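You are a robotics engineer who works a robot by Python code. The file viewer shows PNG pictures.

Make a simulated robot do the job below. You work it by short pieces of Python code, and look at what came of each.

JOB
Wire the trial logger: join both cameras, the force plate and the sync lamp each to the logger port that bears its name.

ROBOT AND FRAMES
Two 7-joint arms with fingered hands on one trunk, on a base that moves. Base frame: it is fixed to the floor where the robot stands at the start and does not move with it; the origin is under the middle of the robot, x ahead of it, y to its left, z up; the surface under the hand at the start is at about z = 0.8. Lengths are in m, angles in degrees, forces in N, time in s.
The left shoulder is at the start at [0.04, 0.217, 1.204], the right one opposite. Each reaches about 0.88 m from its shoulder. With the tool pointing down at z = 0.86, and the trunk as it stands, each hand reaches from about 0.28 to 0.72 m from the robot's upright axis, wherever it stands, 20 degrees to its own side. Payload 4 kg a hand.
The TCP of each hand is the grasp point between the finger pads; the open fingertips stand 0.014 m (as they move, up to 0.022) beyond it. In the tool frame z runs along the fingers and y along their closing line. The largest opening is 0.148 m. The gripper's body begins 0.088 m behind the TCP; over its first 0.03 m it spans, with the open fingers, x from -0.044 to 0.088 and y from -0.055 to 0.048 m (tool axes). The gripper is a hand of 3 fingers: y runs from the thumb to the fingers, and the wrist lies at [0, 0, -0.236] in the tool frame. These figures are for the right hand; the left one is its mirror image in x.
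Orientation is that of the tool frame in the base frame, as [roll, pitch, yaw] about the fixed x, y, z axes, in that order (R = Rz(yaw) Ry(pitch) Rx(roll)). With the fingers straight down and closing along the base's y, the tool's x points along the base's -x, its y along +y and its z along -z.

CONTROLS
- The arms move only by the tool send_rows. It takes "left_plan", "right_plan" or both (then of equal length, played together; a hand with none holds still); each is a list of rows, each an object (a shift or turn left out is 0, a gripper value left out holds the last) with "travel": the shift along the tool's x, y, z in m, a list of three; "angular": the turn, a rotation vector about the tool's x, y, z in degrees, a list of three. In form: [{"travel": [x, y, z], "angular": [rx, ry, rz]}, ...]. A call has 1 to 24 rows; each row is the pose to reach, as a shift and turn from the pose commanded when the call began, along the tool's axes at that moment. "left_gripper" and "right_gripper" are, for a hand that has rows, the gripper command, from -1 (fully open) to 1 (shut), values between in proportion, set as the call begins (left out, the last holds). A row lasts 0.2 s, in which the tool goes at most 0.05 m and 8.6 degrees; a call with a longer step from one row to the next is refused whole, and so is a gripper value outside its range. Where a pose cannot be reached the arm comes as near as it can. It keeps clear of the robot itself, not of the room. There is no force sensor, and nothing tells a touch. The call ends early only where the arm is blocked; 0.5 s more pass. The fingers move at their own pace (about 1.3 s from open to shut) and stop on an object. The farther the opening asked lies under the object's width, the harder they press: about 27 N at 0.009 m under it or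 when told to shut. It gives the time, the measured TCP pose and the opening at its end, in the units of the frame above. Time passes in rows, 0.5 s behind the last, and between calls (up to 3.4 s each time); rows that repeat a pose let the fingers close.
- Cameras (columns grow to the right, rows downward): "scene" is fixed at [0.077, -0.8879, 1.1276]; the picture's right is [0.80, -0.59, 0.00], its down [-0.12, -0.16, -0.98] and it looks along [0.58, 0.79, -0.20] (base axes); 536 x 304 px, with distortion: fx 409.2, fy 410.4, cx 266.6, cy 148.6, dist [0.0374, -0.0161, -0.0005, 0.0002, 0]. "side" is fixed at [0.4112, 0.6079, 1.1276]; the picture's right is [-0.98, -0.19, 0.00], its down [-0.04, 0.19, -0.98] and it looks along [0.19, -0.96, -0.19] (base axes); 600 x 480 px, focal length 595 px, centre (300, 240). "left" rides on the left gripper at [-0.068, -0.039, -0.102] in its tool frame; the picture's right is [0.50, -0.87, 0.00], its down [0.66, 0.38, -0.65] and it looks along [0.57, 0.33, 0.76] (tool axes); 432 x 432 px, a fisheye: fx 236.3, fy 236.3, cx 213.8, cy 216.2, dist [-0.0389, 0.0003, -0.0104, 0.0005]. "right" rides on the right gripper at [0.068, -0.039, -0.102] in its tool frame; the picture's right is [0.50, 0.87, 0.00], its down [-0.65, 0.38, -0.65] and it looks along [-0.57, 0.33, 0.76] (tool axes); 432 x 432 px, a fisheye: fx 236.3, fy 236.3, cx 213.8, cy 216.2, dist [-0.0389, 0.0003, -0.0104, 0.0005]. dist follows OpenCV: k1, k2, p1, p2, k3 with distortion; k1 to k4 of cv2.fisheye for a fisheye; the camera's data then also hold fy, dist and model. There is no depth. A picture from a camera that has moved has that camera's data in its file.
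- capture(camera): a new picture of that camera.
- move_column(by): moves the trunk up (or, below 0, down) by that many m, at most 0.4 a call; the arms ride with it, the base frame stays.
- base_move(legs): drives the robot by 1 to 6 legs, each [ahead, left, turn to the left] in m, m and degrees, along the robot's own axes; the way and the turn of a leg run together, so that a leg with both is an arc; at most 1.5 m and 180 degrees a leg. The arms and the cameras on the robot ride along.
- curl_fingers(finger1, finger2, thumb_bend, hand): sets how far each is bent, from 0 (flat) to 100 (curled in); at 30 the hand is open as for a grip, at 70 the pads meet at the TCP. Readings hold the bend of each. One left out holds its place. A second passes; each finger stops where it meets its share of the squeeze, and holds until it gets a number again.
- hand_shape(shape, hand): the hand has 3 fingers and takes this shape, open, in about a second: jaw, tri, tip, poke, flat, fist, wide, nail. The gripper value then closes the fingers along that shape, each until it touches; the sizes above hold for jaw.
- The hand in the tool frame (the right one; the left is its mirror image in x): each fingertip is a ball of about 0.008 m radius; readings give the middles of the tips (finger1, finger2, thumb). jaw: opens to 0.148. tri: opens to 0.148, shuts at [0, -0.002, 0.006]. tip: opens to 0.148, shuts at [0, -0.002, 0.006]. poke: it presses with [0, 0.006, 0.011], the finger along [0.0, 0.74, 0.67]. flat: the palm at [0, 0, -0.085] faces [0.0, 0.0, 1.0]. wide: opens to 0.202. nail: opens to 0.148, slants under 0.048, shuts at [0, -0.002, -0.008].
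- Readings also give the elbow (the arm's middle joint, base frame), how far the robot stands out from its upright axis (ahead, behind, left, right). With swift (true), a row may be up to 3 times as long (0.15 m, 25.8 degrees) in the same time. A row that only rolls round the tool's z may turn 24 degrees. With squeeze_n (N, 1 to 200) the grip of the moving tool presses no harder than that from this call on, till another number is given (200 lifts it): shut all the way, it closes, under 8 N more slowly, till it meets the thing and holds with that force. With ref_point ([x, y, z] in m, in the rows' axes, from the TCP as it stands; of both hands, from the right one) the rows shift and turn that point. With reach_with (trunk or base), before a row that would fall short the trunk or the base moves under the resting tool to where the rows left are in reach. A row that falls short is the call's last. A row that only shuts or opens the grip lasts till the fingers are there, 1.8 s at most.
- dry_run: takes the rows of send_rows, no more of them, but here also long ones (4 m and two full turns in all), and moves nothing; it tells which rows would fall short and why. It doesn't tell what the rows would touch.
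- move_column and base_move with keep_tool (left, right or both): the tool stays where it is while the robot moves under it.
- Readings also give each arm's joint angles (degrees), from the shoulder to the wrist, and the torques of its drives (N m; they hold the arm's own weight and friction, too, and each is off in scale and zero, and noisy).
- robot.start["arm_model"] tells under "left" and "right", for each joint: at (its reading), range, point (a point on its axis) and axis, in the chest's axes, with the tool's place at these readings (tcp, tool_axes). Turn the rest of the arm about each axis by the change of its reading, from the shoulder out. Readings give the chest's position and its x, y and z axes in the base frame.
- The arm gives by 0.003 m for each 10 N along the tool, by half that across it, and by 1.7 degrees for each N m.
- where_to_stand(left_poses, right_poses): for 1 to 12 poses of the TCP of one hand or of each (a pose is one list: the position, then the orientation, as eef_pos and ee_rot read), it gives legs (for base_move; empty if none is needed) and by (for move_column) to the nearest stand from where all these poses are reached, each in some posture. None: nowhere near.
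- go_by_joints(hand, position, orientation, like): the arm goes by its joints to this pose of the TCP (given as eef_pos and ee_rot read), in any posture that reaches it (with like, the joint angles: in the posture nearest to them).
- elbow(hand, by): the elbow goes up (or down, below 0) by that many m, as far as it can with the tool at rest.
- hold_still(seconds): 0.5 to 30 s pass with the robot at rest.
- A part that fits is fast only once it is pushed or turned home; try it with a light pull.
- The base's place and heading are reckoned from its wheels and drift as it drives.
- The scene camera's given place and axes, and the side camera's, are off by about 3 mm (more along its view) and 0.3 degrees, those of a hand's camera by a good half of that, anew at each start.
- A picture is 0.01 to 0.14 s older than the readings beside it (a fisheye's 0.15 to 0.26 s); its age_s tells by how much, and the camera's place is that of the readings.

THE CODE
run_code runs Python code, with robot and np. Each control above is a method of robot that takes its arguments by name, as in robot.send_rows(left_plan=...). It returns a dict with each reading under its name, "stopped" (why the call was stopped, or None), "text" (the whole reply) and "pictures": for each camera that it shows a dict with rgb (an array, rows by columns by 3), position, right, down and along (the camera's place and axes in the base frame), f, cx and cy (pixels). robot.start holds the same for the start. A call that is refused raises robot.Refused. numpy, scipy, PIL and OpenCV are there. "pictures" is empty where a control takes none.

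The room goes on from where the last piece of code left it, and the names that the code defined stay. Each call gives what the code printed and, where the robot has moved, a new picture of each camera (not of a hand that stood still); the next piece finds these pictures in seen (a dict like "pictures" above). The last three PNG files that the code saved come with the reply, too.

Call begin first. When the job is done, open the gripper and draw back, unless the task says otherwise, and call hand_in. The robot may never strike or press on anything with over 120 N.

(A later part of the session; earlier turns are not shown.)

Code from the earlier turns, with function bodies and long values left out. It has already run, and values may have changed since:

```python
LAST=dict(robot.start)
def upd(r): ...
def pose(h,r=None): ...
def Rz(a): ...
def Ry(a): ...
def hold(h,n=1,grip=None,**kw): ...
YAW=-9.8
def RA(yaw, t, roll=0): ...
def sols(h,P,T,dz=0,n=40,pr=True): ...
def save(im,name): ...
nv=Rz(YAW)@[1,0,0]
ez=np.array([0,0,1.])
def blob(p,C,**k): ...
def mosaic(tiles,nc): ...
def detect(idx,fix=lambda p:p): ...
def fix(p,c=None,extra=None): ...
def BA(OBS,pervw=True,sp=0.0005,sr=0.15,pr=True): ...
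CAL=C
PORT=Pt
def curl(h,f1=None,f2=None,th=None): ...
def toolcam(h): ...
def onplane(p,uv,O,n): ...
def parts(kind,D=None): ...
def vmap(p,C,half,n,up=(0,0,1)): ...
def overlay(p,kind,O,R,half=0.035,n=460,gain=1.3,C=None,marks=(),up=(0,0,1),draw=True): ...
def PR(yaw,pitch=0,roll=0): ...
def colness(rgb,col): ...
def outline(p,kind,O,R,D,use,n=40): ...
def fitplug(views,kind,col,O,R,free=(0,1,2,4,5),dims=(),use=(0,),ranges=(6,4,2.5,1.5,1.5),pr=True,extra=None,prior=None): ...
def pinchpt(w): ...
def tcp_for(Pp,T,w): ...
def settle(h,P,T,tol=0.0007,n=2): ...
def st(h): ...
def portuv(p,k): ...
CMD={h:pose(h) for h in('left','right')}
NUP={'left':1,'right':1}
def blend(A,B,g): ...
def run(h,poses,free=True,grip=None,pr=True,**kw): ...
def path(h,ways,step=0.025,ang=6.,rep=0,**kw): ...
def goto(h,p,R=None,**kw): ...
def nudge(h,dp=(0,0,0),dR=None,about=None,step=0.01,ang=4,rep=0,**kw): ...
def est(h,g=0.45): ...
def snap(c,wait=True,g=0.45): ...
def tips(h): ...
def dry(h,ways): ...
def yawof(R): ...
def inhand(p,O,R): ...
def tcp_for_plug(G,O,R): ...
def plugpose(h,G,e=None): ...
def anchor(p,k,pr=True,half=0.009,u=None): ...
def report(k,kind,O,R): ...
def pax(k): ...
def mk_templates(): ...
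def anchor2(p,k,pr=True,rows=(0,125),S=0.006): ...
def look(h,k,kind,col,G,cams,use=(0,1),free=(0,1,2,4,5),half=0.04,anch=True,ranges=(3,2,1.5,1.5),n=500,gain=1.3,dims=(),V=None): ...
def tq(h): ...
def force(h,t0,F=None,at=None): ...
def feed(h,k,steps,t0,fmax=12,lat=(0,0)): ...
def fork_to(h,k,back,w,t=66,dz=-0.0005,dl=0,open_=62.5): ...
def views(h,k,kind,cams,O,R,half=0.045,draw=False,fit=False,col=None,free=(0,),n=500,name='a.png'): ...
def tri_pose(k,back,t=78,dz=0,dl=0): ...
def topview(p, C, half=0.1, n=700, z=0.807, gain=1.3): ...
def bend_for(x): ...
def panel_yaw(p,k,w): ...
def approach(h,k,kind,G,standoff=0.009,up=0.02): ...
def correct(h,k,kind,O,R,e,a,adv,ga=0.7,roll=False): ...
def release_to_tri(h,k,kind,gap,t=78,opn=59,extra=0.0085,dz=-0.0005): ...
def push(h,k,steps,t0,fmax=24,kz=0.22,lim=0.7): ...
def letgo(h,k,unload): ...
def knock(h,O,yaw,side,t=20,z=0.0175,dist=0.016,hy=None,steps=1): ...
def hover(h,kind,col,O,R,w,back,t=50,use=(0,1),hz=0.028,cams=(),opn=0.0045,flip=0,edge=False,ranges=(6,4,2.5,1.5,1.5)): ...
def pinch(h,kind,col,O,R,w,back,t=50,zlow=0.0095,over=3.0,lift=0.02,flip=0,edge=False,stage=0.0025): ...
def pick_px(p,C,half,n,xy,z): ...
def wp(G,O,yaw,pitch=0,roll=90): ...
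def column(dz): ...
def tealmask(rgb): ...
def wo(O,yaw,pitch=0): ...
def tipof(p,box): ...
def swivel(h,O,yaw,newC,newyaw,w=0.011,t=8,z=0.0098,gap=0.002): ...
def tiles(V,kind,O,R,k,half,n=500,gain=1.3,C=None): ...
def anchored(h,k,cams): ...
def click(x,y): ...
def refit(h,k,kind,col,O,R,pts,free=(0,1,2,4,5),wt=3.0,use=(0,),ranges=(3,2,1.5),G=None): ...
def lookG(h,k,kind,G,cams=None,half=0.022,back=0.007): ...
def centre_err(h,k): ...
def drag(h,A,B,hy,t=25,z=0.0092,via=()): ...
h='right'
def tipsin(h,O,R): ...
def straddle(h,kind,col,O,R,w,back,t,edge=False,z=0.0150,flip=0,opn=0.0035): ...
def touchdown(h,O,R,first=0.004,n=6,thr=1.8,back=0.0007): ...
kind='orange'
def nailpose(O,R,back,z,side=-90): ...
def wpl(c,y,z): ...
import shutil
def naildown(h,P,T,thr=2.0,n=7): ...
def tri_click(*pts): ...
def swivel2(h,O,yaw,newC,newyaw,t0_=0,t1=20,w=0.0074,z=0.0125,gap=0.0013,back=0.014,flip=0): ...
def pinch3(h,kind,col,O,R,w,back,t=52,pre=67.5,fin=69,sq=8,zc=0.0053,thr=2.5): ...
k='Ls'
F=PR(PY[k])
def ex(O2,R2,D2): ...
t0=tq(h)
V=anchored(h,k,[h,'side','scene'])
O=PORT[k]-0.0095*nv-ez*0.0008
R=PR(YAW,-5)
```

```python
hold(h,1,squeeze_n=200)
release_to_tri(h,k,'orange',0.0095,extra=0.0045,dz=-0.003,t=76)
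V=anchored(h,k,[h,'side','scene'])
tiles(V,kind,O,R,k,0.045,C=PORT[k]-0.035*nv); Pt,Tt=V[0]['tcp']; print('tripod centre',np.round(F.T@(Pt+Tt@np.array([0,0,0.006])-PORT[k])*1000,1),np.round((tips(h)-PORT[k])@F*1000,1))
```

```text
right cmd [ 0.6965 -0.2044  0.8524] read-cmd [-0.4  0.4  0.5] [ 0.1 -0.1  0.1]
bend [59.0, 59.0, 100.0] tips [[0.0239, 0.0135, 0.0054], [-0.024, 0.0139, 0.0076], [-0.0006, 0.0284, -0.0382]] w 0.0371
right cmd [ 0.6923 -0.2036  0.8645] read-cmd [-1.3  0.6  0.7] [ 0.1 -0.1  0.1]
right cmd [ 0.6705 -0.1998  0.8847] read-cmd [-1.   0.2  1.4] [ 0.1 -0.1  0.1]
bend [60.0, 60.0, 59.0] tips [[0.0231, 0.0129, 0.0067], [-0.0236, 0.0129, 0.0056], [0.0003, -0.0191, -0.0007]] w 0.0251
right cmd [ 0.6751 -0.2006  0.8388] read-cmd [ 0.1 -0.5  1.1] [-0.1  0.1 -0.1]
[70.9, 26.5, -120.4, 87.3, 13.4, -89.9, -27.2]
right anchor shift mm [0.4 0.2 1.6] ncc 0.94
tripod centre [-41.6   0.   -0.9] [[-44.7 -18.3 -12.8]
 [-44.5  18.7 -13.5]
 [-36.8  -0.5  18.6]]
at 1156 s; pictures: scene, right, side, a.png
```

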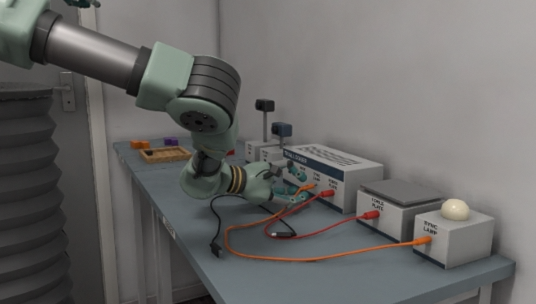

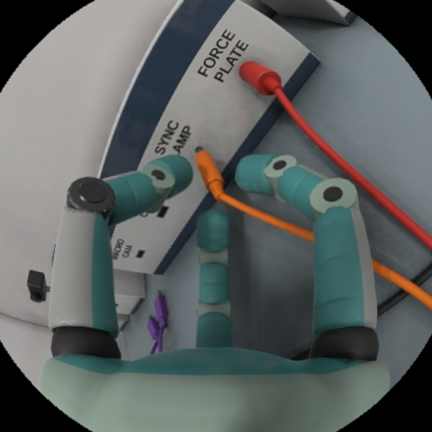

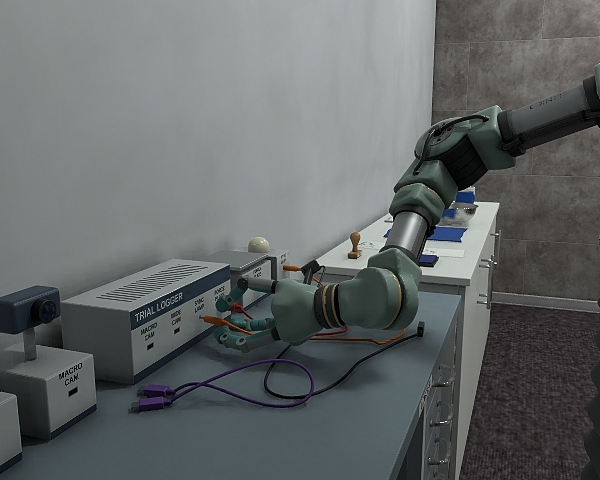

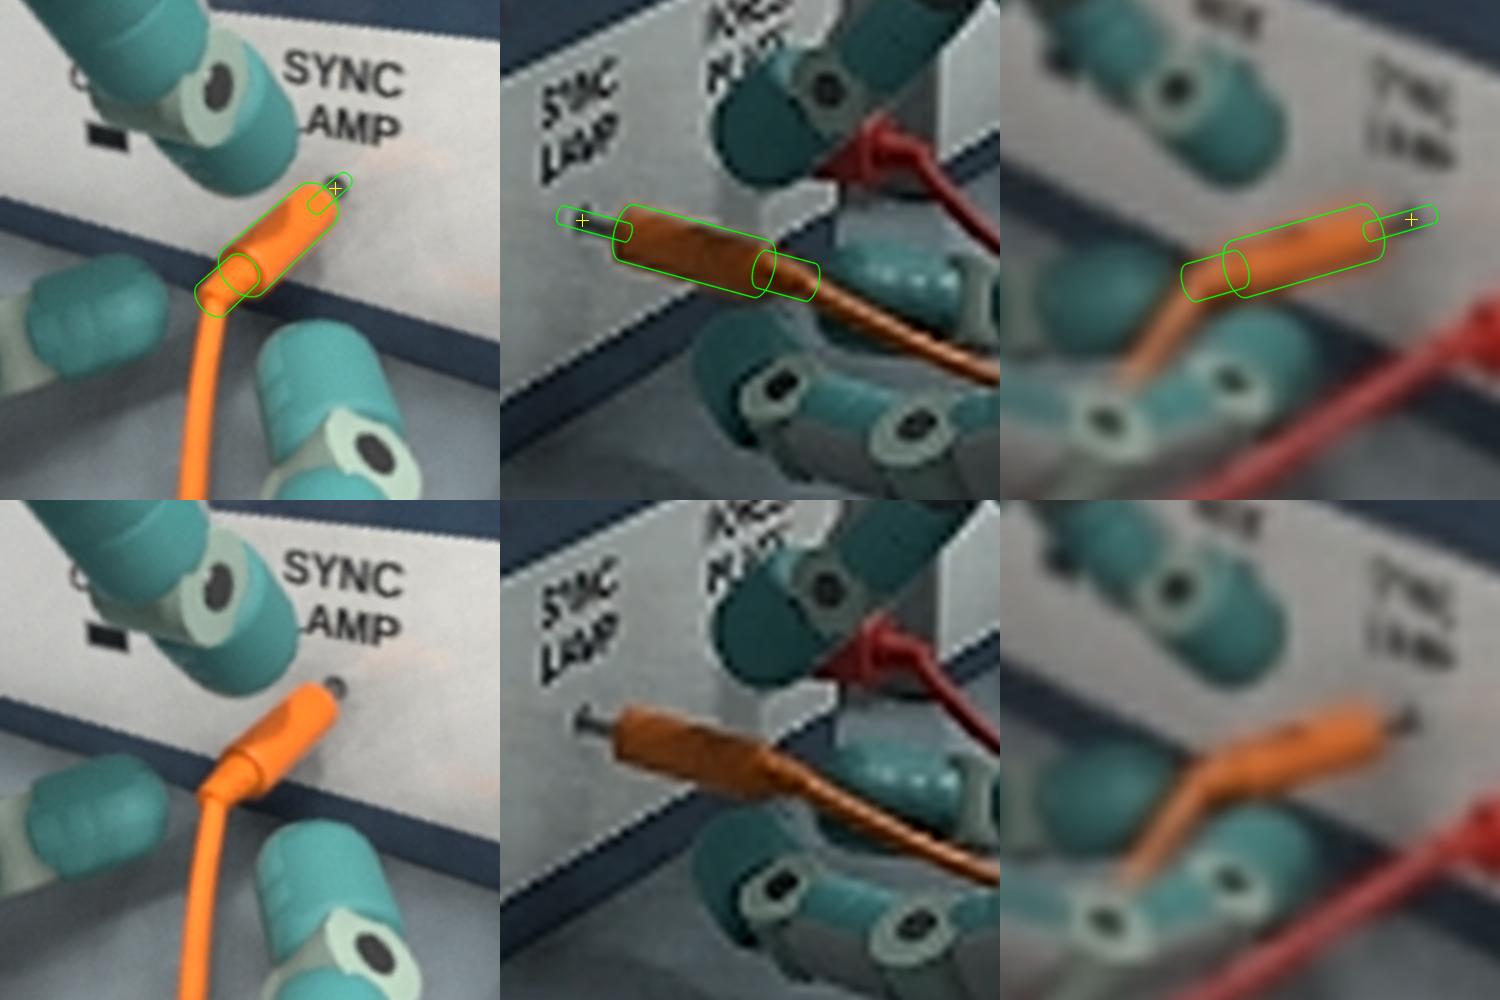

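```python
nudge(h,-ez*0.0015+nv*0.0003,free=False); t0=tq(h)
hold(h,3,grip=1.0); print(np.round(force(h,t0,F),1),np.round((tips(h)-PORT[k])@F*1000,1).tolist())
nudge(h,ez*0.002+nv*0.0008,free=False,step=0.001)
V=anchored(h,k,[h,'side','scene']); tiles(V,kind,PORT[k]-0.009*nv,PR(YAW),k,0.035,C=PORT[k]-0.025*nv); shutil.copy('a.png','b.png')
Pt,Tt=V[0]['tcp']; print('tripod centre',np.round(F.T@(Pt+Tt@np.array([0,0,0.006])-PORT[k])*1000,1))
push(h,k,[1.5,1.5,1.5,1.5,1.5],t0,fmax=20)
V=anchored(h,k,[h,'side','scene']); O=PORT[k]-0.005*nv; R=PR(YAW); tiles(V,kind,O,R,k,0.035,C=PORT[k]-0.02*nv); print(np.round((tips(h)-PORT[k])@F*1000,1).tolist())
```

```text
right cmd [ 0.6754 -0.2006  0.8373] read-cmd [-0.2 -0.3  1.2] [-0.2  0.1 -0.1]
[0.2 0.4 1.3] [[-42.9, -7.8, -8.0], [-43.6, 7.9, -8.2], [-41.5, -0.2, 2.9]]
right cmd [ 0.6762 -0.2008  0.8393] read-cmd [-1.7  1.4  0.6] [-0.2  0.   0. ]
right anchor shift mm [-0.1  1.6  1.3] ncc 0.98
tripod centre [-41.8   1.7  -0.9]
fed 1.5 lat [0.1 0.2] F [-6.7 -0.1  1.9] read-cmd [-1.7 -0.   0.1] [70.0, 70.0, 71.0]
fed 3.0 lat [-0.   0.3] F [-5.1  0.3  1.6] read-cmd [-2.  -0.4  0.3] [70.0, 70.0, 71.0]
fed 4.5 lat [0.1 0.2] F [-7.5 -0.2  2.4] read-cmd [-2.8 -0.4  0.7] [70.0, 70.0, 71.0]
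fed 6.0 lat [-0.   0.4] F [-9.4 -0.5  2.5] read-cmd [-4.3 -0.3  0.2] [70.0, 70.0, 71.0]
fed 7.5 lat [-0.1  0.3] F [-10.4  -0.4   2.2] read-cmd [-5.1  0.4 -1.3] [70.0, 70.0, 71.0]
right anchor shift mm [-0.5  1.4 -0.4] ncc 0.96
[[-36.9, -6.6, -5.3], [-37.0, 7.6, -5.8], [-35.2, 0.2, 5.2]]
at 1163 s; pictures: scene, right, side, b.png, a.png
```

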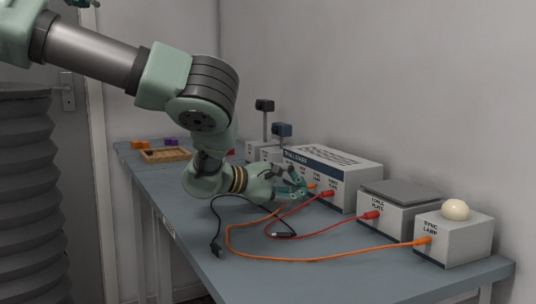

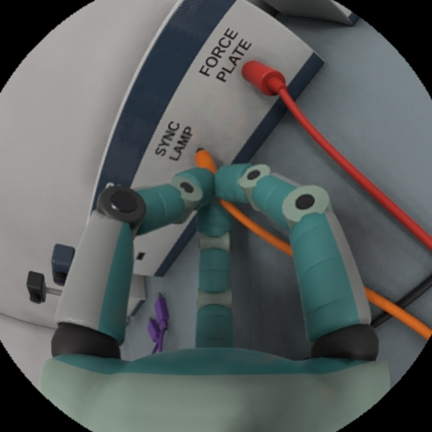

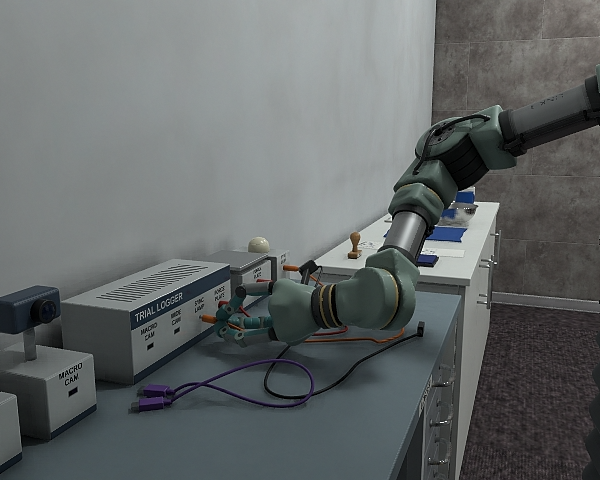

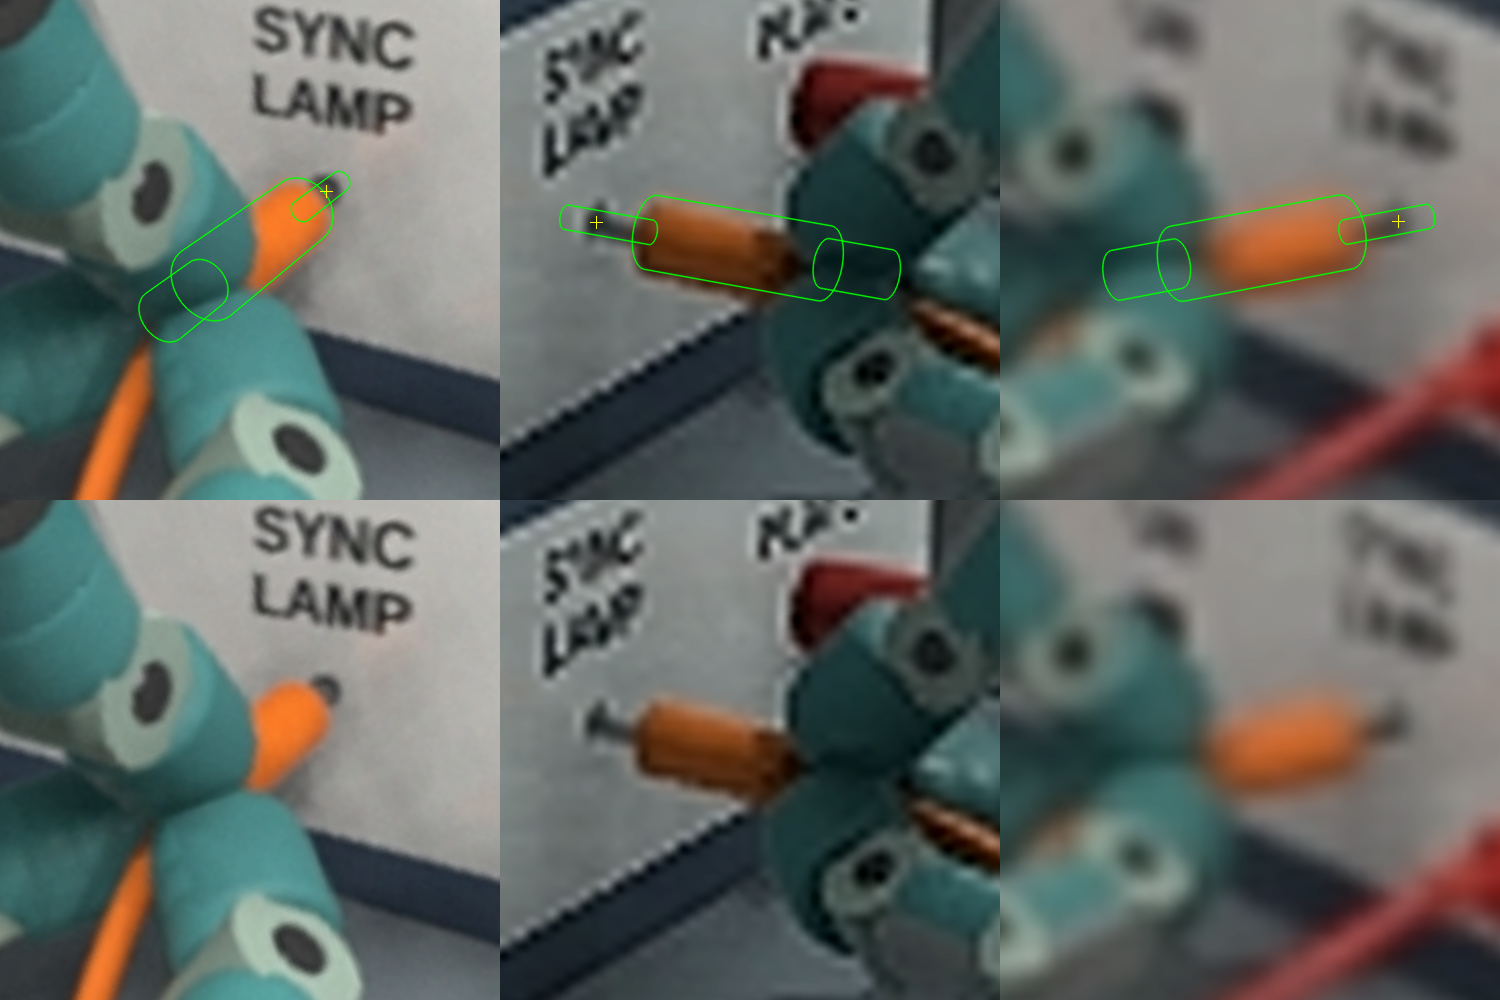

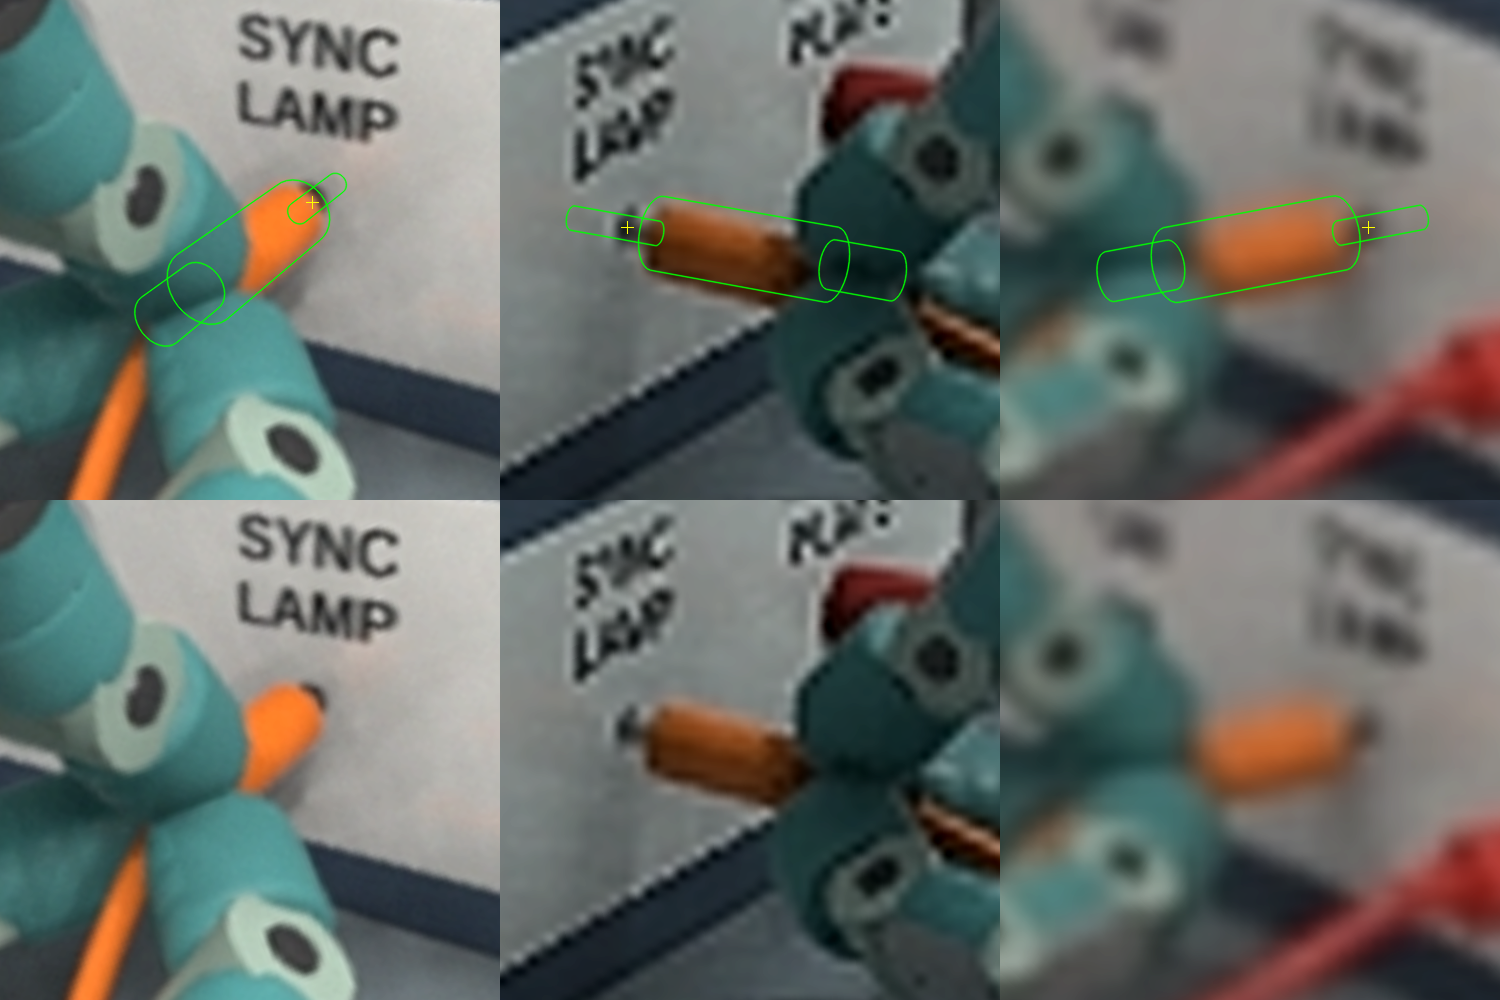

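```python
nudge(h,ez*0.0015,free=False); print(np.round(force(h,t0,F),1))
push(h,k,[1.5,1.5,1.5,1.5,1.2,1.2,1.2,1.0],t0,fmax=22)
V=anchored(h,k,[h,'side','scene']); O=PORT[k].copy(); tiles(V,kind,O,R,k,0.035,C=PORT[k]-0.02*nv); print(np.round((tips(h)-PORT[k])@F*1000,1).tolist())
```

```text
right cmd [ 0.6836 -0.202   0.8421] read-cmd [-5.7  0.9 -0.6] [-0.2  0.2  0. ]
[-9.8  0.2  1.3]
fed 1.5 lat [0.1 0.1] F [-14.2  -1.2   2.7] read-cmd [-6.4  1.9 -2.1] [70.0, 70.0, 71.0]
fed 3.0 lat [-0.3  0.3] F [-17.3  -0.9   2.9] read-cmd [-7.5  2.2 -2.6] [70.0, 70.0, 71.0]
fed 4.5 lat [-0.2  0.2] F [-18.5  -0.9   3.5] read-cmd [-8.9  2.3 -2.9] [70.0, 70.0, 71.0]
fed 6.0 lat [-0.2  0.4] F [-21.1  -1.7   3.8] read-cmd [-9.1  1.  -2.2] [70.0, 70.0, 71.0]
fed 7.2 lat [-0.4  0.4] F [-21.2  -1.    2.8] read-cmd [-9.2  1.5 -2.1] [70.0, 70.0, 71.0]
fed 8.4 lat [-0.2  0.2] F [-17.4  -1.1   2.5] read-cmd [-6.7  0.4 -2.3] [70.0, 70.0, 71.0]
fed 9.6 lat [-0.2  0.2] F [-18.7  -0.8   3. ] read-cmd [-7.8  0.5 -2.4] [70.0, 70.0, 71.0]
fed 10.6 lat [-0.2  0.2] F [-18.8   0.2   2.3] read-cmd [-8.7  0.6 -2.8] [70.0, 70.0, 71.0]
right anchor shift mm [-1.6  2.7 -2.3] ncc 0.93
[[-28.0, -8.3, -2.4], [-27.3, 5.5, -4.1], [-26.1, -1.7, 7.1]]
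at 1169 s; pictures: scene, right, side, a.png
```

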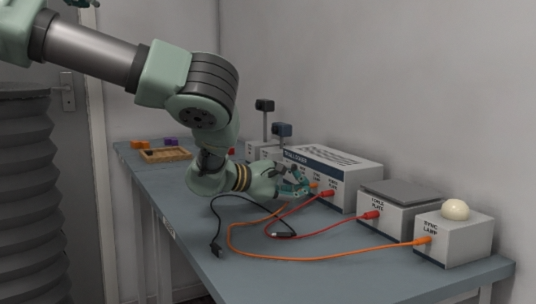

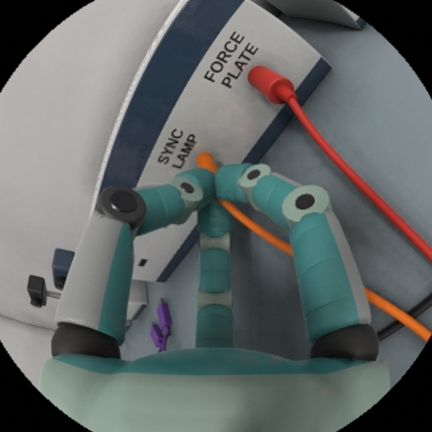

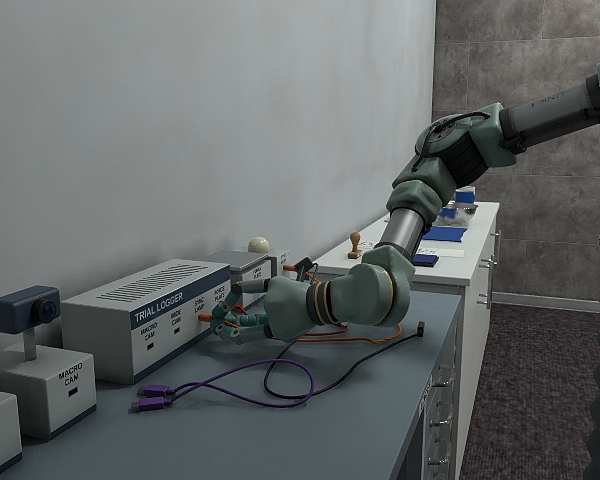

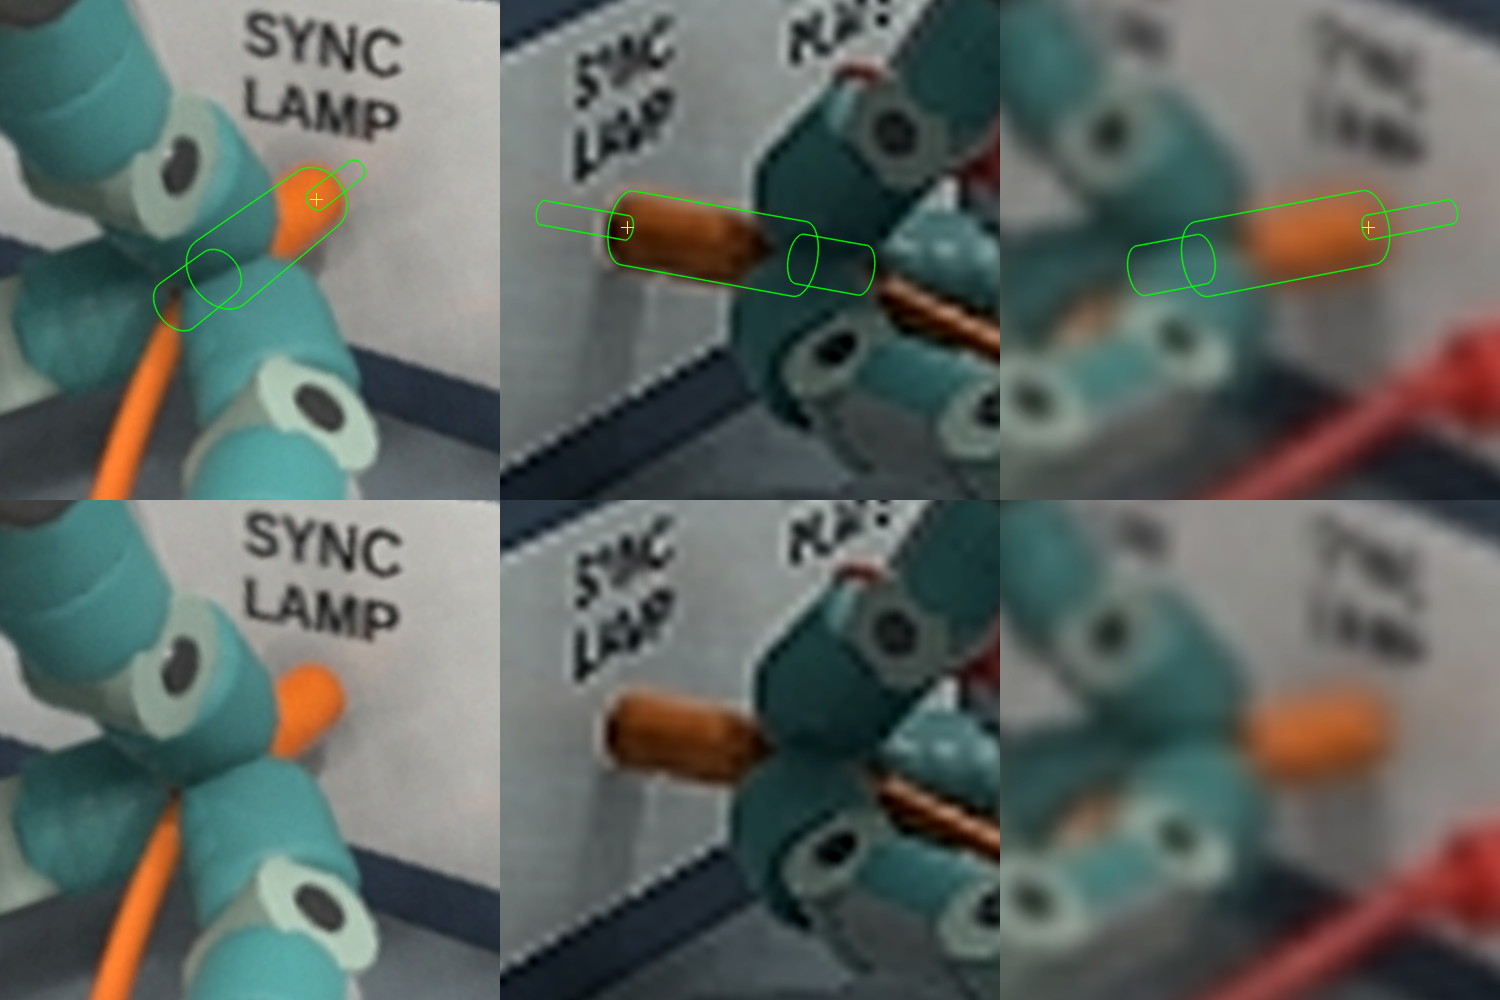

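```python
push(h,k,[1.0,1.0],t0,fmax=24)
letgo(h,k,-nv*0.0085-ez*0.0015)
Vv,Og=views(h,k,'orange',[h,'side','scene'],PORT[k].copy(),PR(YAW),half=0.03,draw=True,fit=True,col='orange')
```

```text
fed 1.0 lat [-0.  0.] F [-22.6  -0.    2.5] read-cmd [-9.5  0.4 -2.3] [70.0, 70.0, 71.0]
fed 2.0 lat [-0.  0.] F [-23.7  -1.4   3.7] read-cmd [-10.4   0.4  -2.5] [70.0, 70.0, 71.0]
right cmd [ 0.6874 -0.2043  0.8427] read-cmd [-2.3  1.6 -0.9] [0.  0.2 0.1]
F [-7.8  1.1  2.4]
right cmd [ 0.6792 -0.2032  0.8625] read-cmd [-2.1 -1.6 -1. ] [-0.2  0.1 -0.1]
right cmd [ 0.6594 -0.1996  0.9029] read-cmd [-0.8  1.4  2.3] [ 0.1 -0.2  0.1]
bend [60.0, 60.0, 56.0] tips [[0.0228, 0.0129, 0.0064], [-0.0233, 0.0138, 0.0065], [-0.0003, -0.0342, 0.0055]] w 0.037
bend [60.0, 60.0, 100.0] tips [[0.0228, 0.0129, 0.0064], [-0.0233, 0.0138, 0.0065], [-0.0001, 0.0278, -0.0363]] w 0.0349
right anchor shift mm [0.2 1.2 0.6] ncc 0.92
O [ 0.7218 -0.2086  0.8401] ypr [-9.8  0.   0. ] {} n [51, 33, 19] med 0.26 sd [0.21]
gap mm 0.4
at 1177 s; pictures: scene, right, side, a.png
```

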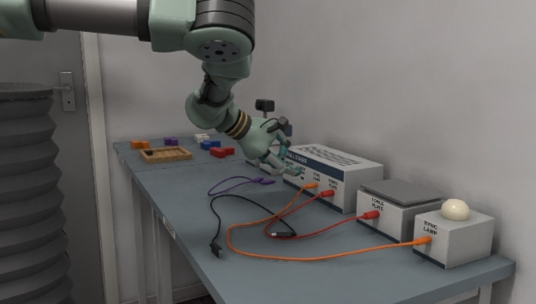

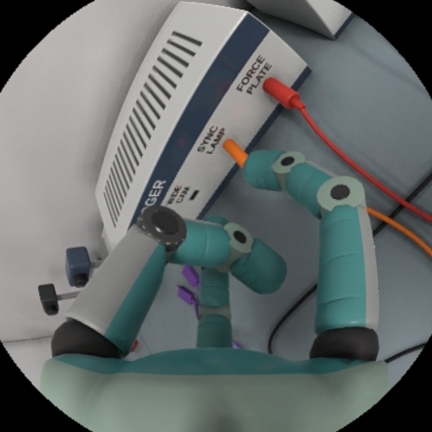

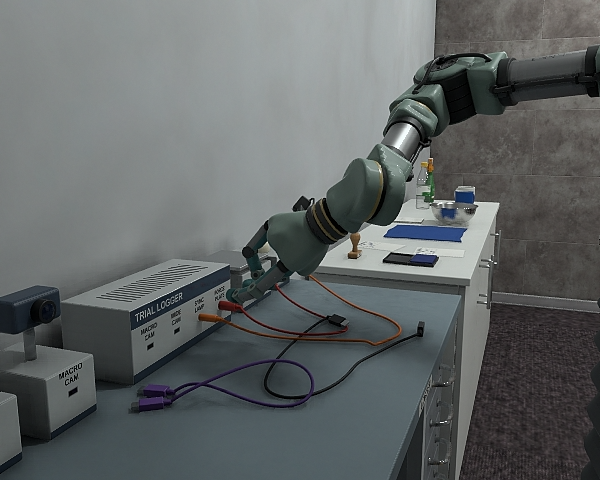

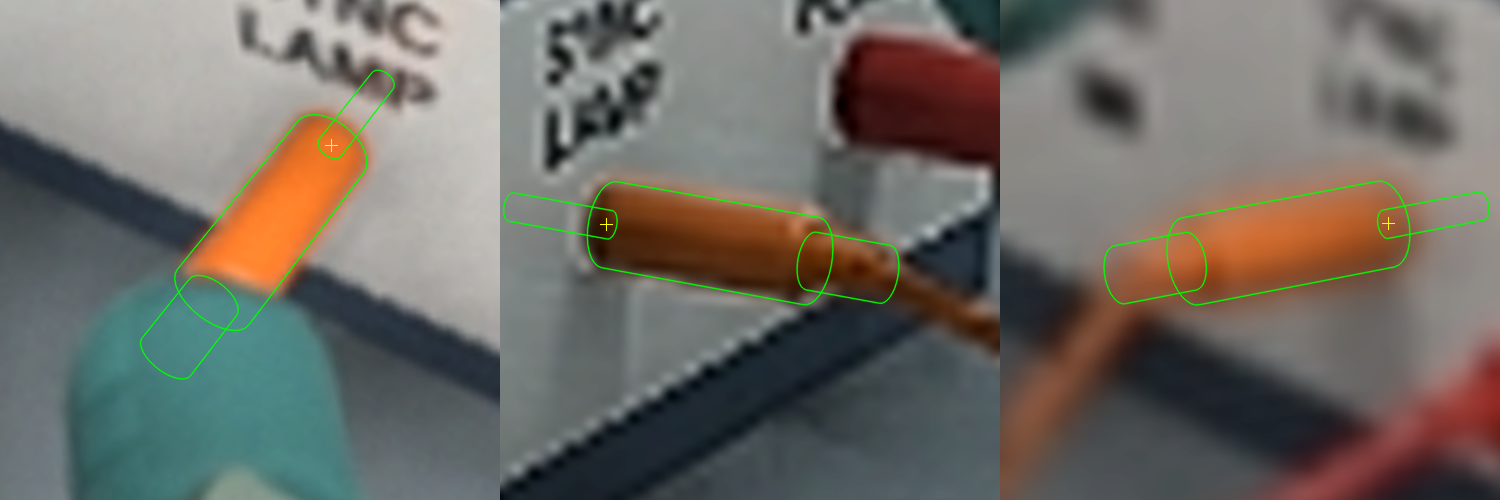

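```python
curl(h,55,55,57); r=upd(robot.hand_shape(shape='nail',hand=h)); hold(h,1,grip=-0.8)
path(h,[(np.array([0.62,-0.17,0.95]),RA(-15,40)),(np.array([0.62,-0.02,0.95]),RA(-10,22))],step=0.025,ang=7); print(LAST[h+'_joint angles'])
p1=snap(h); s1=snap('scene',wait=False); d1=snap('side',wait=False)
save(np.hstack([topview(p1,[0.65,-0.02],0.15,800,z=0.804),overlay(d1,kind,O,R,0.12,800,C=np.array([0.63,-0.01,0.81]),draw=False,gain=2.0)]),'a.png')
```

```text
bend [55.0, 55.0, 59.0] tips [[0.0307, 0.0179, 0.0058], [-0.0306, 0.0181, 0.006], [-0.0001, -0.0158, -0.004]] w 0.0316
right cmd [ 0.6198 -0.0201  0.9501] read-cmd [-1.6 -0.6  0.4] [-0.1  0.1 -0. ]
[97.4, 9.4, -108.2, 81.1, 101.9, -84.9, -69.5]
at 1184 s; pictures: scene, right, side, a.png
```

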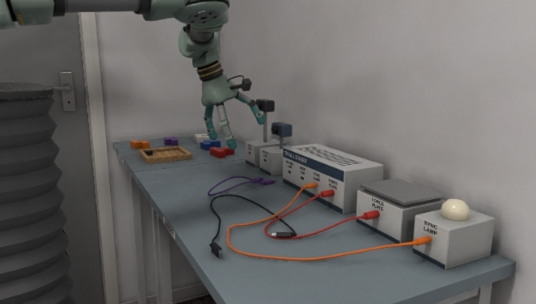

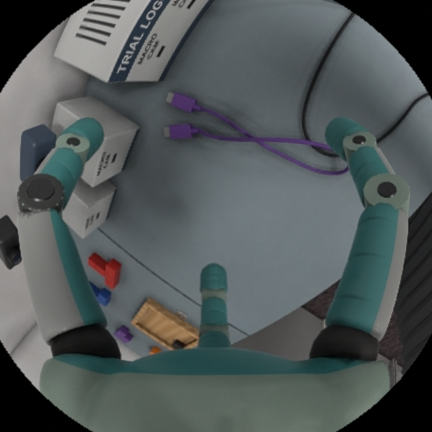

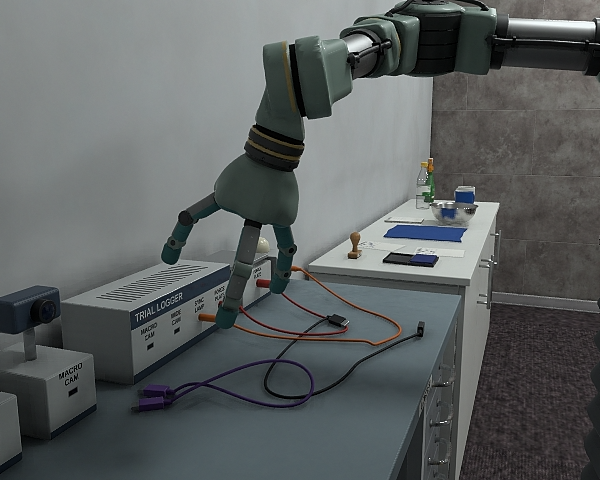

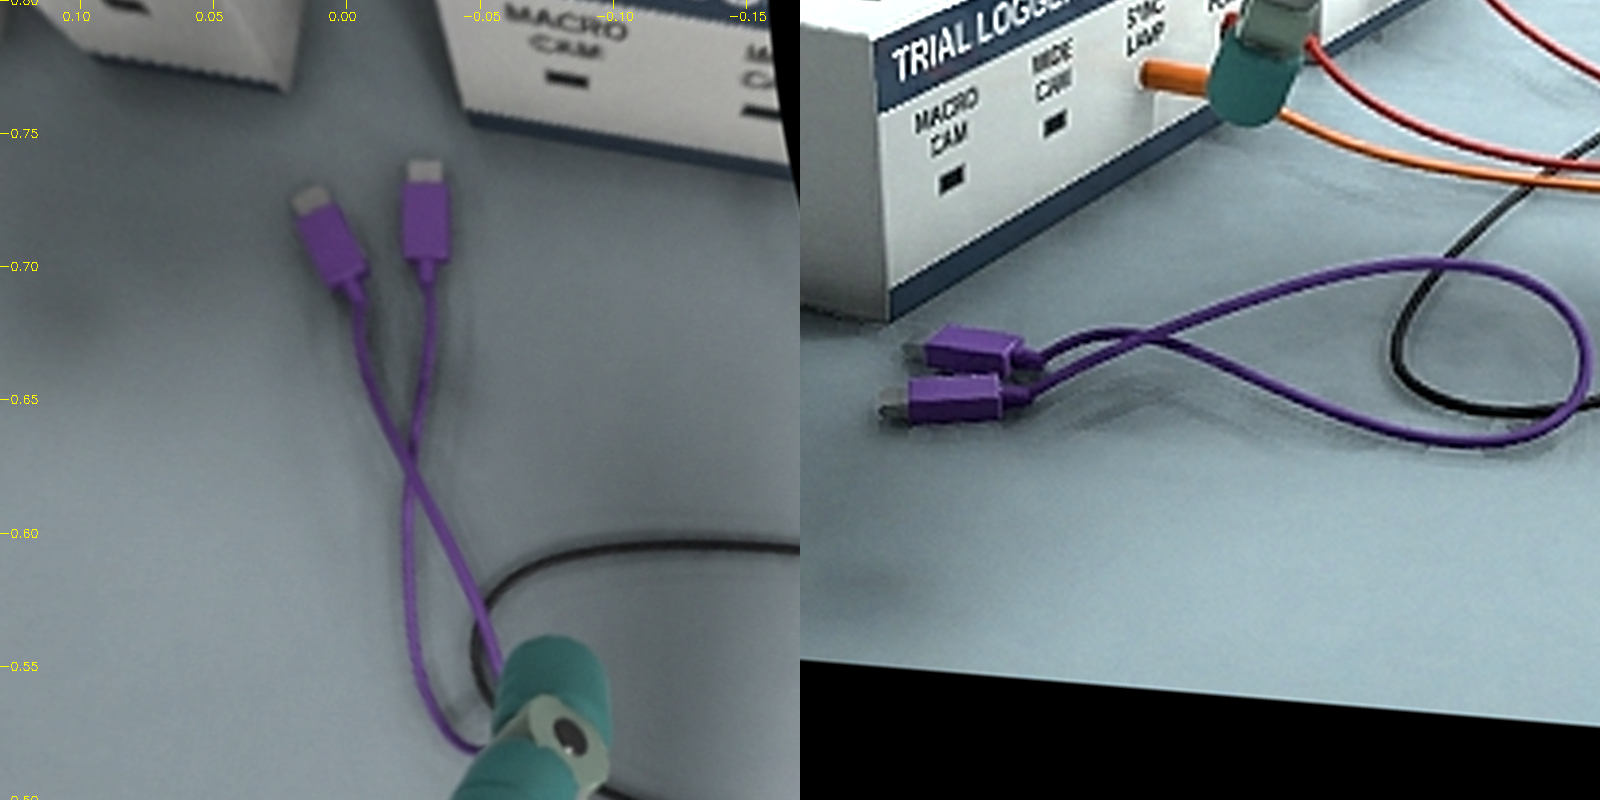

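```python
kind='usb'; col='purple'
OA,RA_,_=fitplug([p1,d1],'usb','purple',np.array([0.731,-0.030,0.8045]),PR(1),free=(0,1,2,3,4,5),use=(0,),ranges=(3,2,1.5))
OB,RB_,_=fitplug([p1,d1],'usb','purple',np.array([0.722,0.010,0.804]),PR(22),free=(0,1,2,3,4,5),use=(0,),ranges=(3,2,1.5))
save(mosaic([overlay(q,'usb',o,r,0.03,500,gain=1.8) for o,r in((OA,RA_),(OB,RB_)) for q in(p1,d1)],2),'a.png')
for kk,hh in (('Dm','right'),('Dw','right'),('Dw','left'),('Lw','left'),('Lm','left')):
    for t,b in((50,0.022),(76,0.025)):
        P,T=tri_pose(kk,b,t); s=sols(hh,P,T,n=12,pr=False); s2=sols(hh,P,T,dz=-0.1,n=12,pr=False)
        print(kk,hh,t,np.round(s[0][1]) if s else None,np.round(s2[0][1]) if s2 else None)
print(CAL['left'],CAL['right'])
```

```text
O [ 0.7293 -0.0297  0.8045] ypr [-0.   0.1 -2.3] {} n [44, 34] med 0.20 sd [0.28 0.32 0.48 2.35 1.64 1.07]
O [0.7189 0.0105 0.8044] ypr [25.  -0.8 -1.4] {} n [42, 41] med 0.19 sd [0.29 0.29 0.36 1.83 1.55 1.06]
Dm right 50 [ 67. -20. -83.  21.  35. -60. -88.] [  82.  -11. -100.   45. -162.   76.   62.]
Dm right 76 None [ 61. -10. -77.  52.   3. -82. -67.]
Dw right 50 None None
Dw right 76 None None
Dw left 50 [  76.   25. -106.   63.   45.  -35. -102.] [  66.   27.  -64.   73.   54.  -64. -125.]
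Dw left 76 [  38.   19.  -43.   64.  -13.  -22. -115.] [ 71.  33. -97.  81.  -2. -46. -65.]
Lw left 50 [ 66. -15. -87.  40.  36. -58. -96.] [  63.  -14.  -59.   55.   32.  -79. -107.]
Lw left 76 [  64.  -15. -115.   42.    6.  -61.  -46.] [ 60.  -7. -81.  63.   1. -69. -77.]
Lm left 50 [ 65.  -4. -85.  53.  36. -61. -96.] [  61.   -5.  -56.   65.   35.  -82. -110.]
Lm left 76 [  66.   -4. -114.   55.    4.  -63.  -44.] [ 61.   3. -82.  72.   4. -69. -76.]
[ 0.0004 -0.0002  0.0015 -0.0022  0.0016 -0.0003] [-0.      0.0023  0.0035 -0.0034  0.0026 -0.0007]
at 1184 s; pictures: a.png
```

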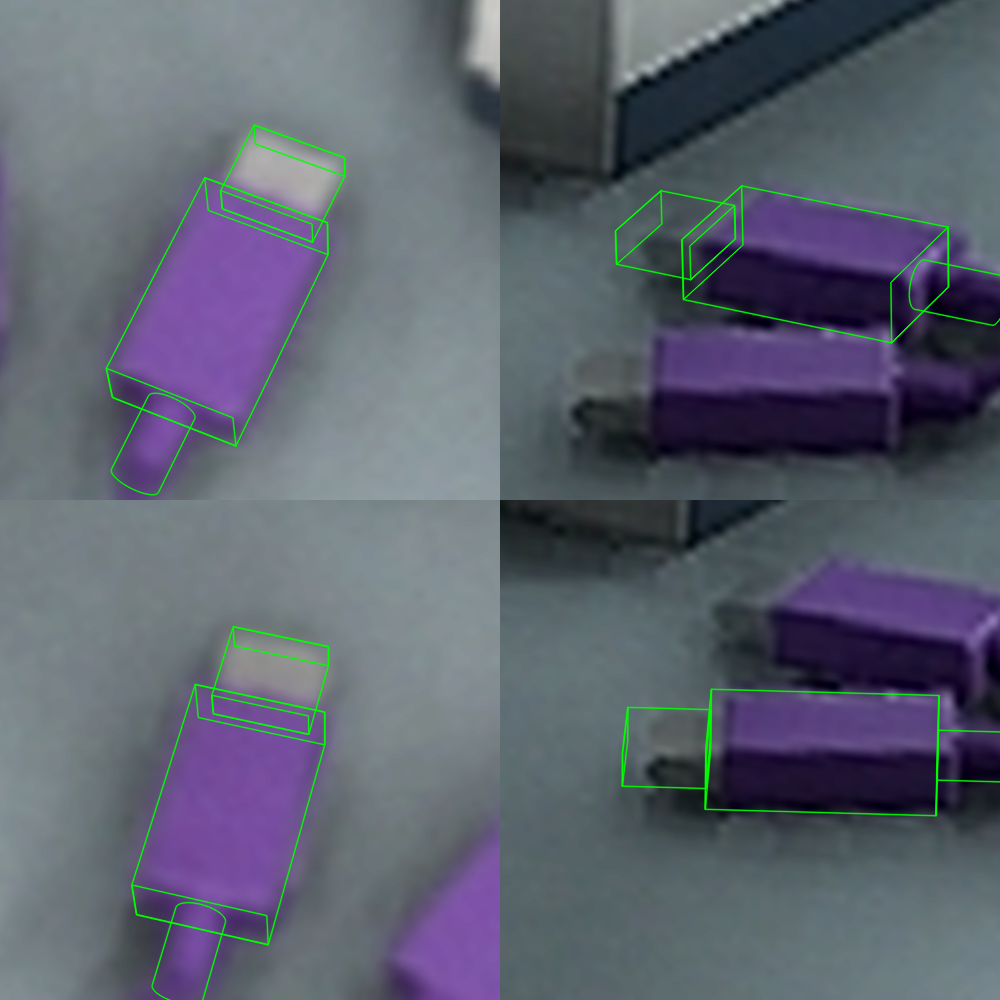

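```python
path('right',[(np.array([0.58,-0.16,0.98]),RA(0,30)),(np.array([0.60,-0.27,0.98]),RA(20,45))],step=0.025,ang=7); print(LAST['right_joint angles'])
h='left'; print(CMD[h][0],pose(h)[0]); CMD[h]=blend(CMD[h],pose(h),0.5)
dry(h,[(np.array([0.55,0.30,1.15]),RA(20,50)),(np.array([0.66,0.02,0.93]),RA(25,28))])
path(h,[(np.array([0.55,0.30,1.15]),RA(20,50)),(np.array([0.67,0.01,0.92]),RA(25,28))],step=0.03,ang=6); print(LAST[h+'_joint angles'],LAST['chest position'])
```

```text
right cmd [ 0.6002 -0.2706  0.9797] read-cmd [ 1.1 -3.7 -1.7] [ 0.1 -0.1  0.2]
[93.6, 60.7, -105.7, 110.7, 67.0, -47.9, -119.5]
[0.4506 0.5572 1.3098] [0.45   0.5556 1.3099]
every row is in reach
left cmd [0.6702 0.0094 0.9202] read-cmd [ 0.5 -1.7  0.7] [ 0.  -0.1  0.1]
[72.6, -1.3, -69.1, 61.0, 74.5, -115.5, -62.8] [0.006, -0.0019, 1.1998]
at 1192 s; pictures: scene, right, left, side
```

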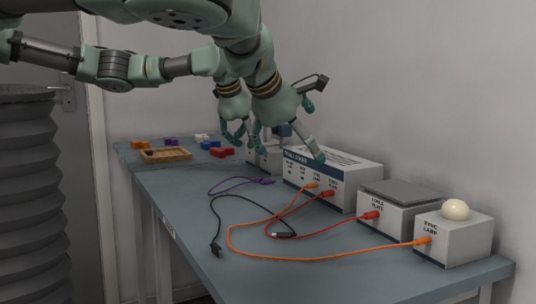

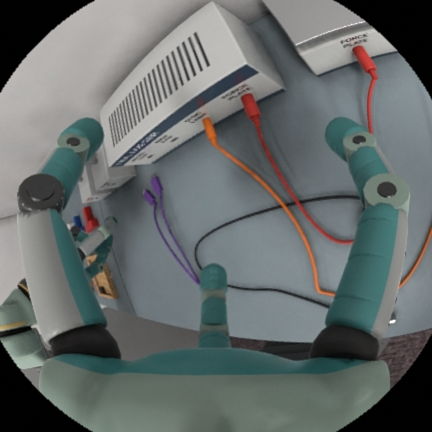

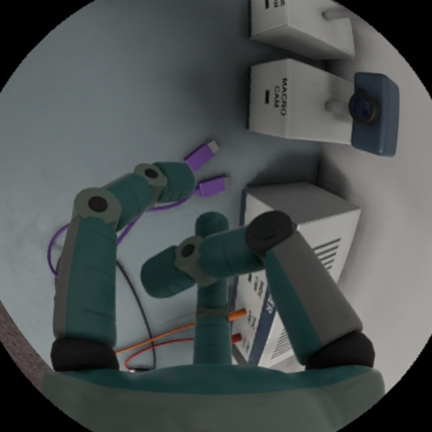

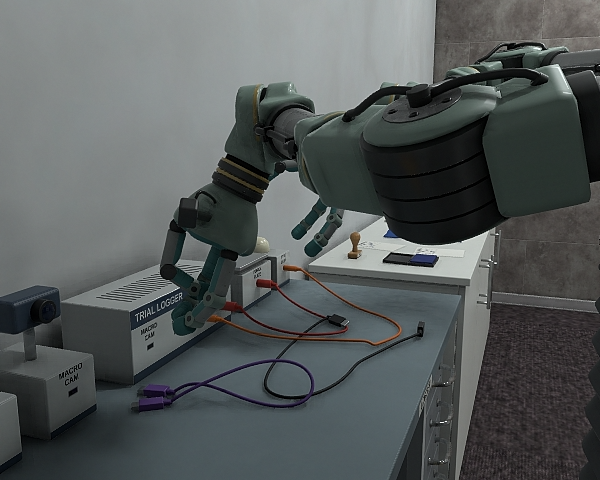

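```python
r=upd(robot.move_column(by=-0.07,keep_tool='both')); upd(robot.hold_still(seconds=0.5)); print(LAST['chest position'])
for hh in CMD: print(hh,np.round((pose(hh)[0]-CMD[hh][0])*1000,1)); CMD[hh]=blend(CMD[hh],pose(hh),0.6); NUP[hh]=2
hold(h,1,squeeze_n=10)
O=OB.copy(); O[2]=0.804; R=PR(25); w=0.016
O,R=hover(h,kind,col,O,R,w,0.016,t=28,cams=('side',),hz=0.028,use=(0,),opn=0.002)
```

```text
[0.005, -0.0024, 1.1338]
left [ 1.1 -2.1  0.7]
right [ 1.  -3.5 -0.9]
left cmd [0.7091 0.0068 0.853 ] read-cmd [-2.   1.6  0.2] [ 0.  -0.1  0.1]
bend [62.0, 62.0, 100.0] tips [[-0.0188, 0.012, 0.0056], [0.0186, 0.0119, 0.0064], [0.0003, 0.0281, -0.0391]] w 0.0359
left cmd [0.7097 0.0065 0.8383] read-cmd [-0.3  1.3  1.4] [ 0.  -0.1  0.1]
[74.6, -7.7, -68.9, 41.0, 66.8, -100.0, -78.0]
O [0.7175 0.0079 0.804 ] ypr [25.7  0.   0. ] {} n [60, 27] med 0.29 sd [0.1  0.22 0.7 ]
at 1199 s; pictures: scene, left, side, b.png
```

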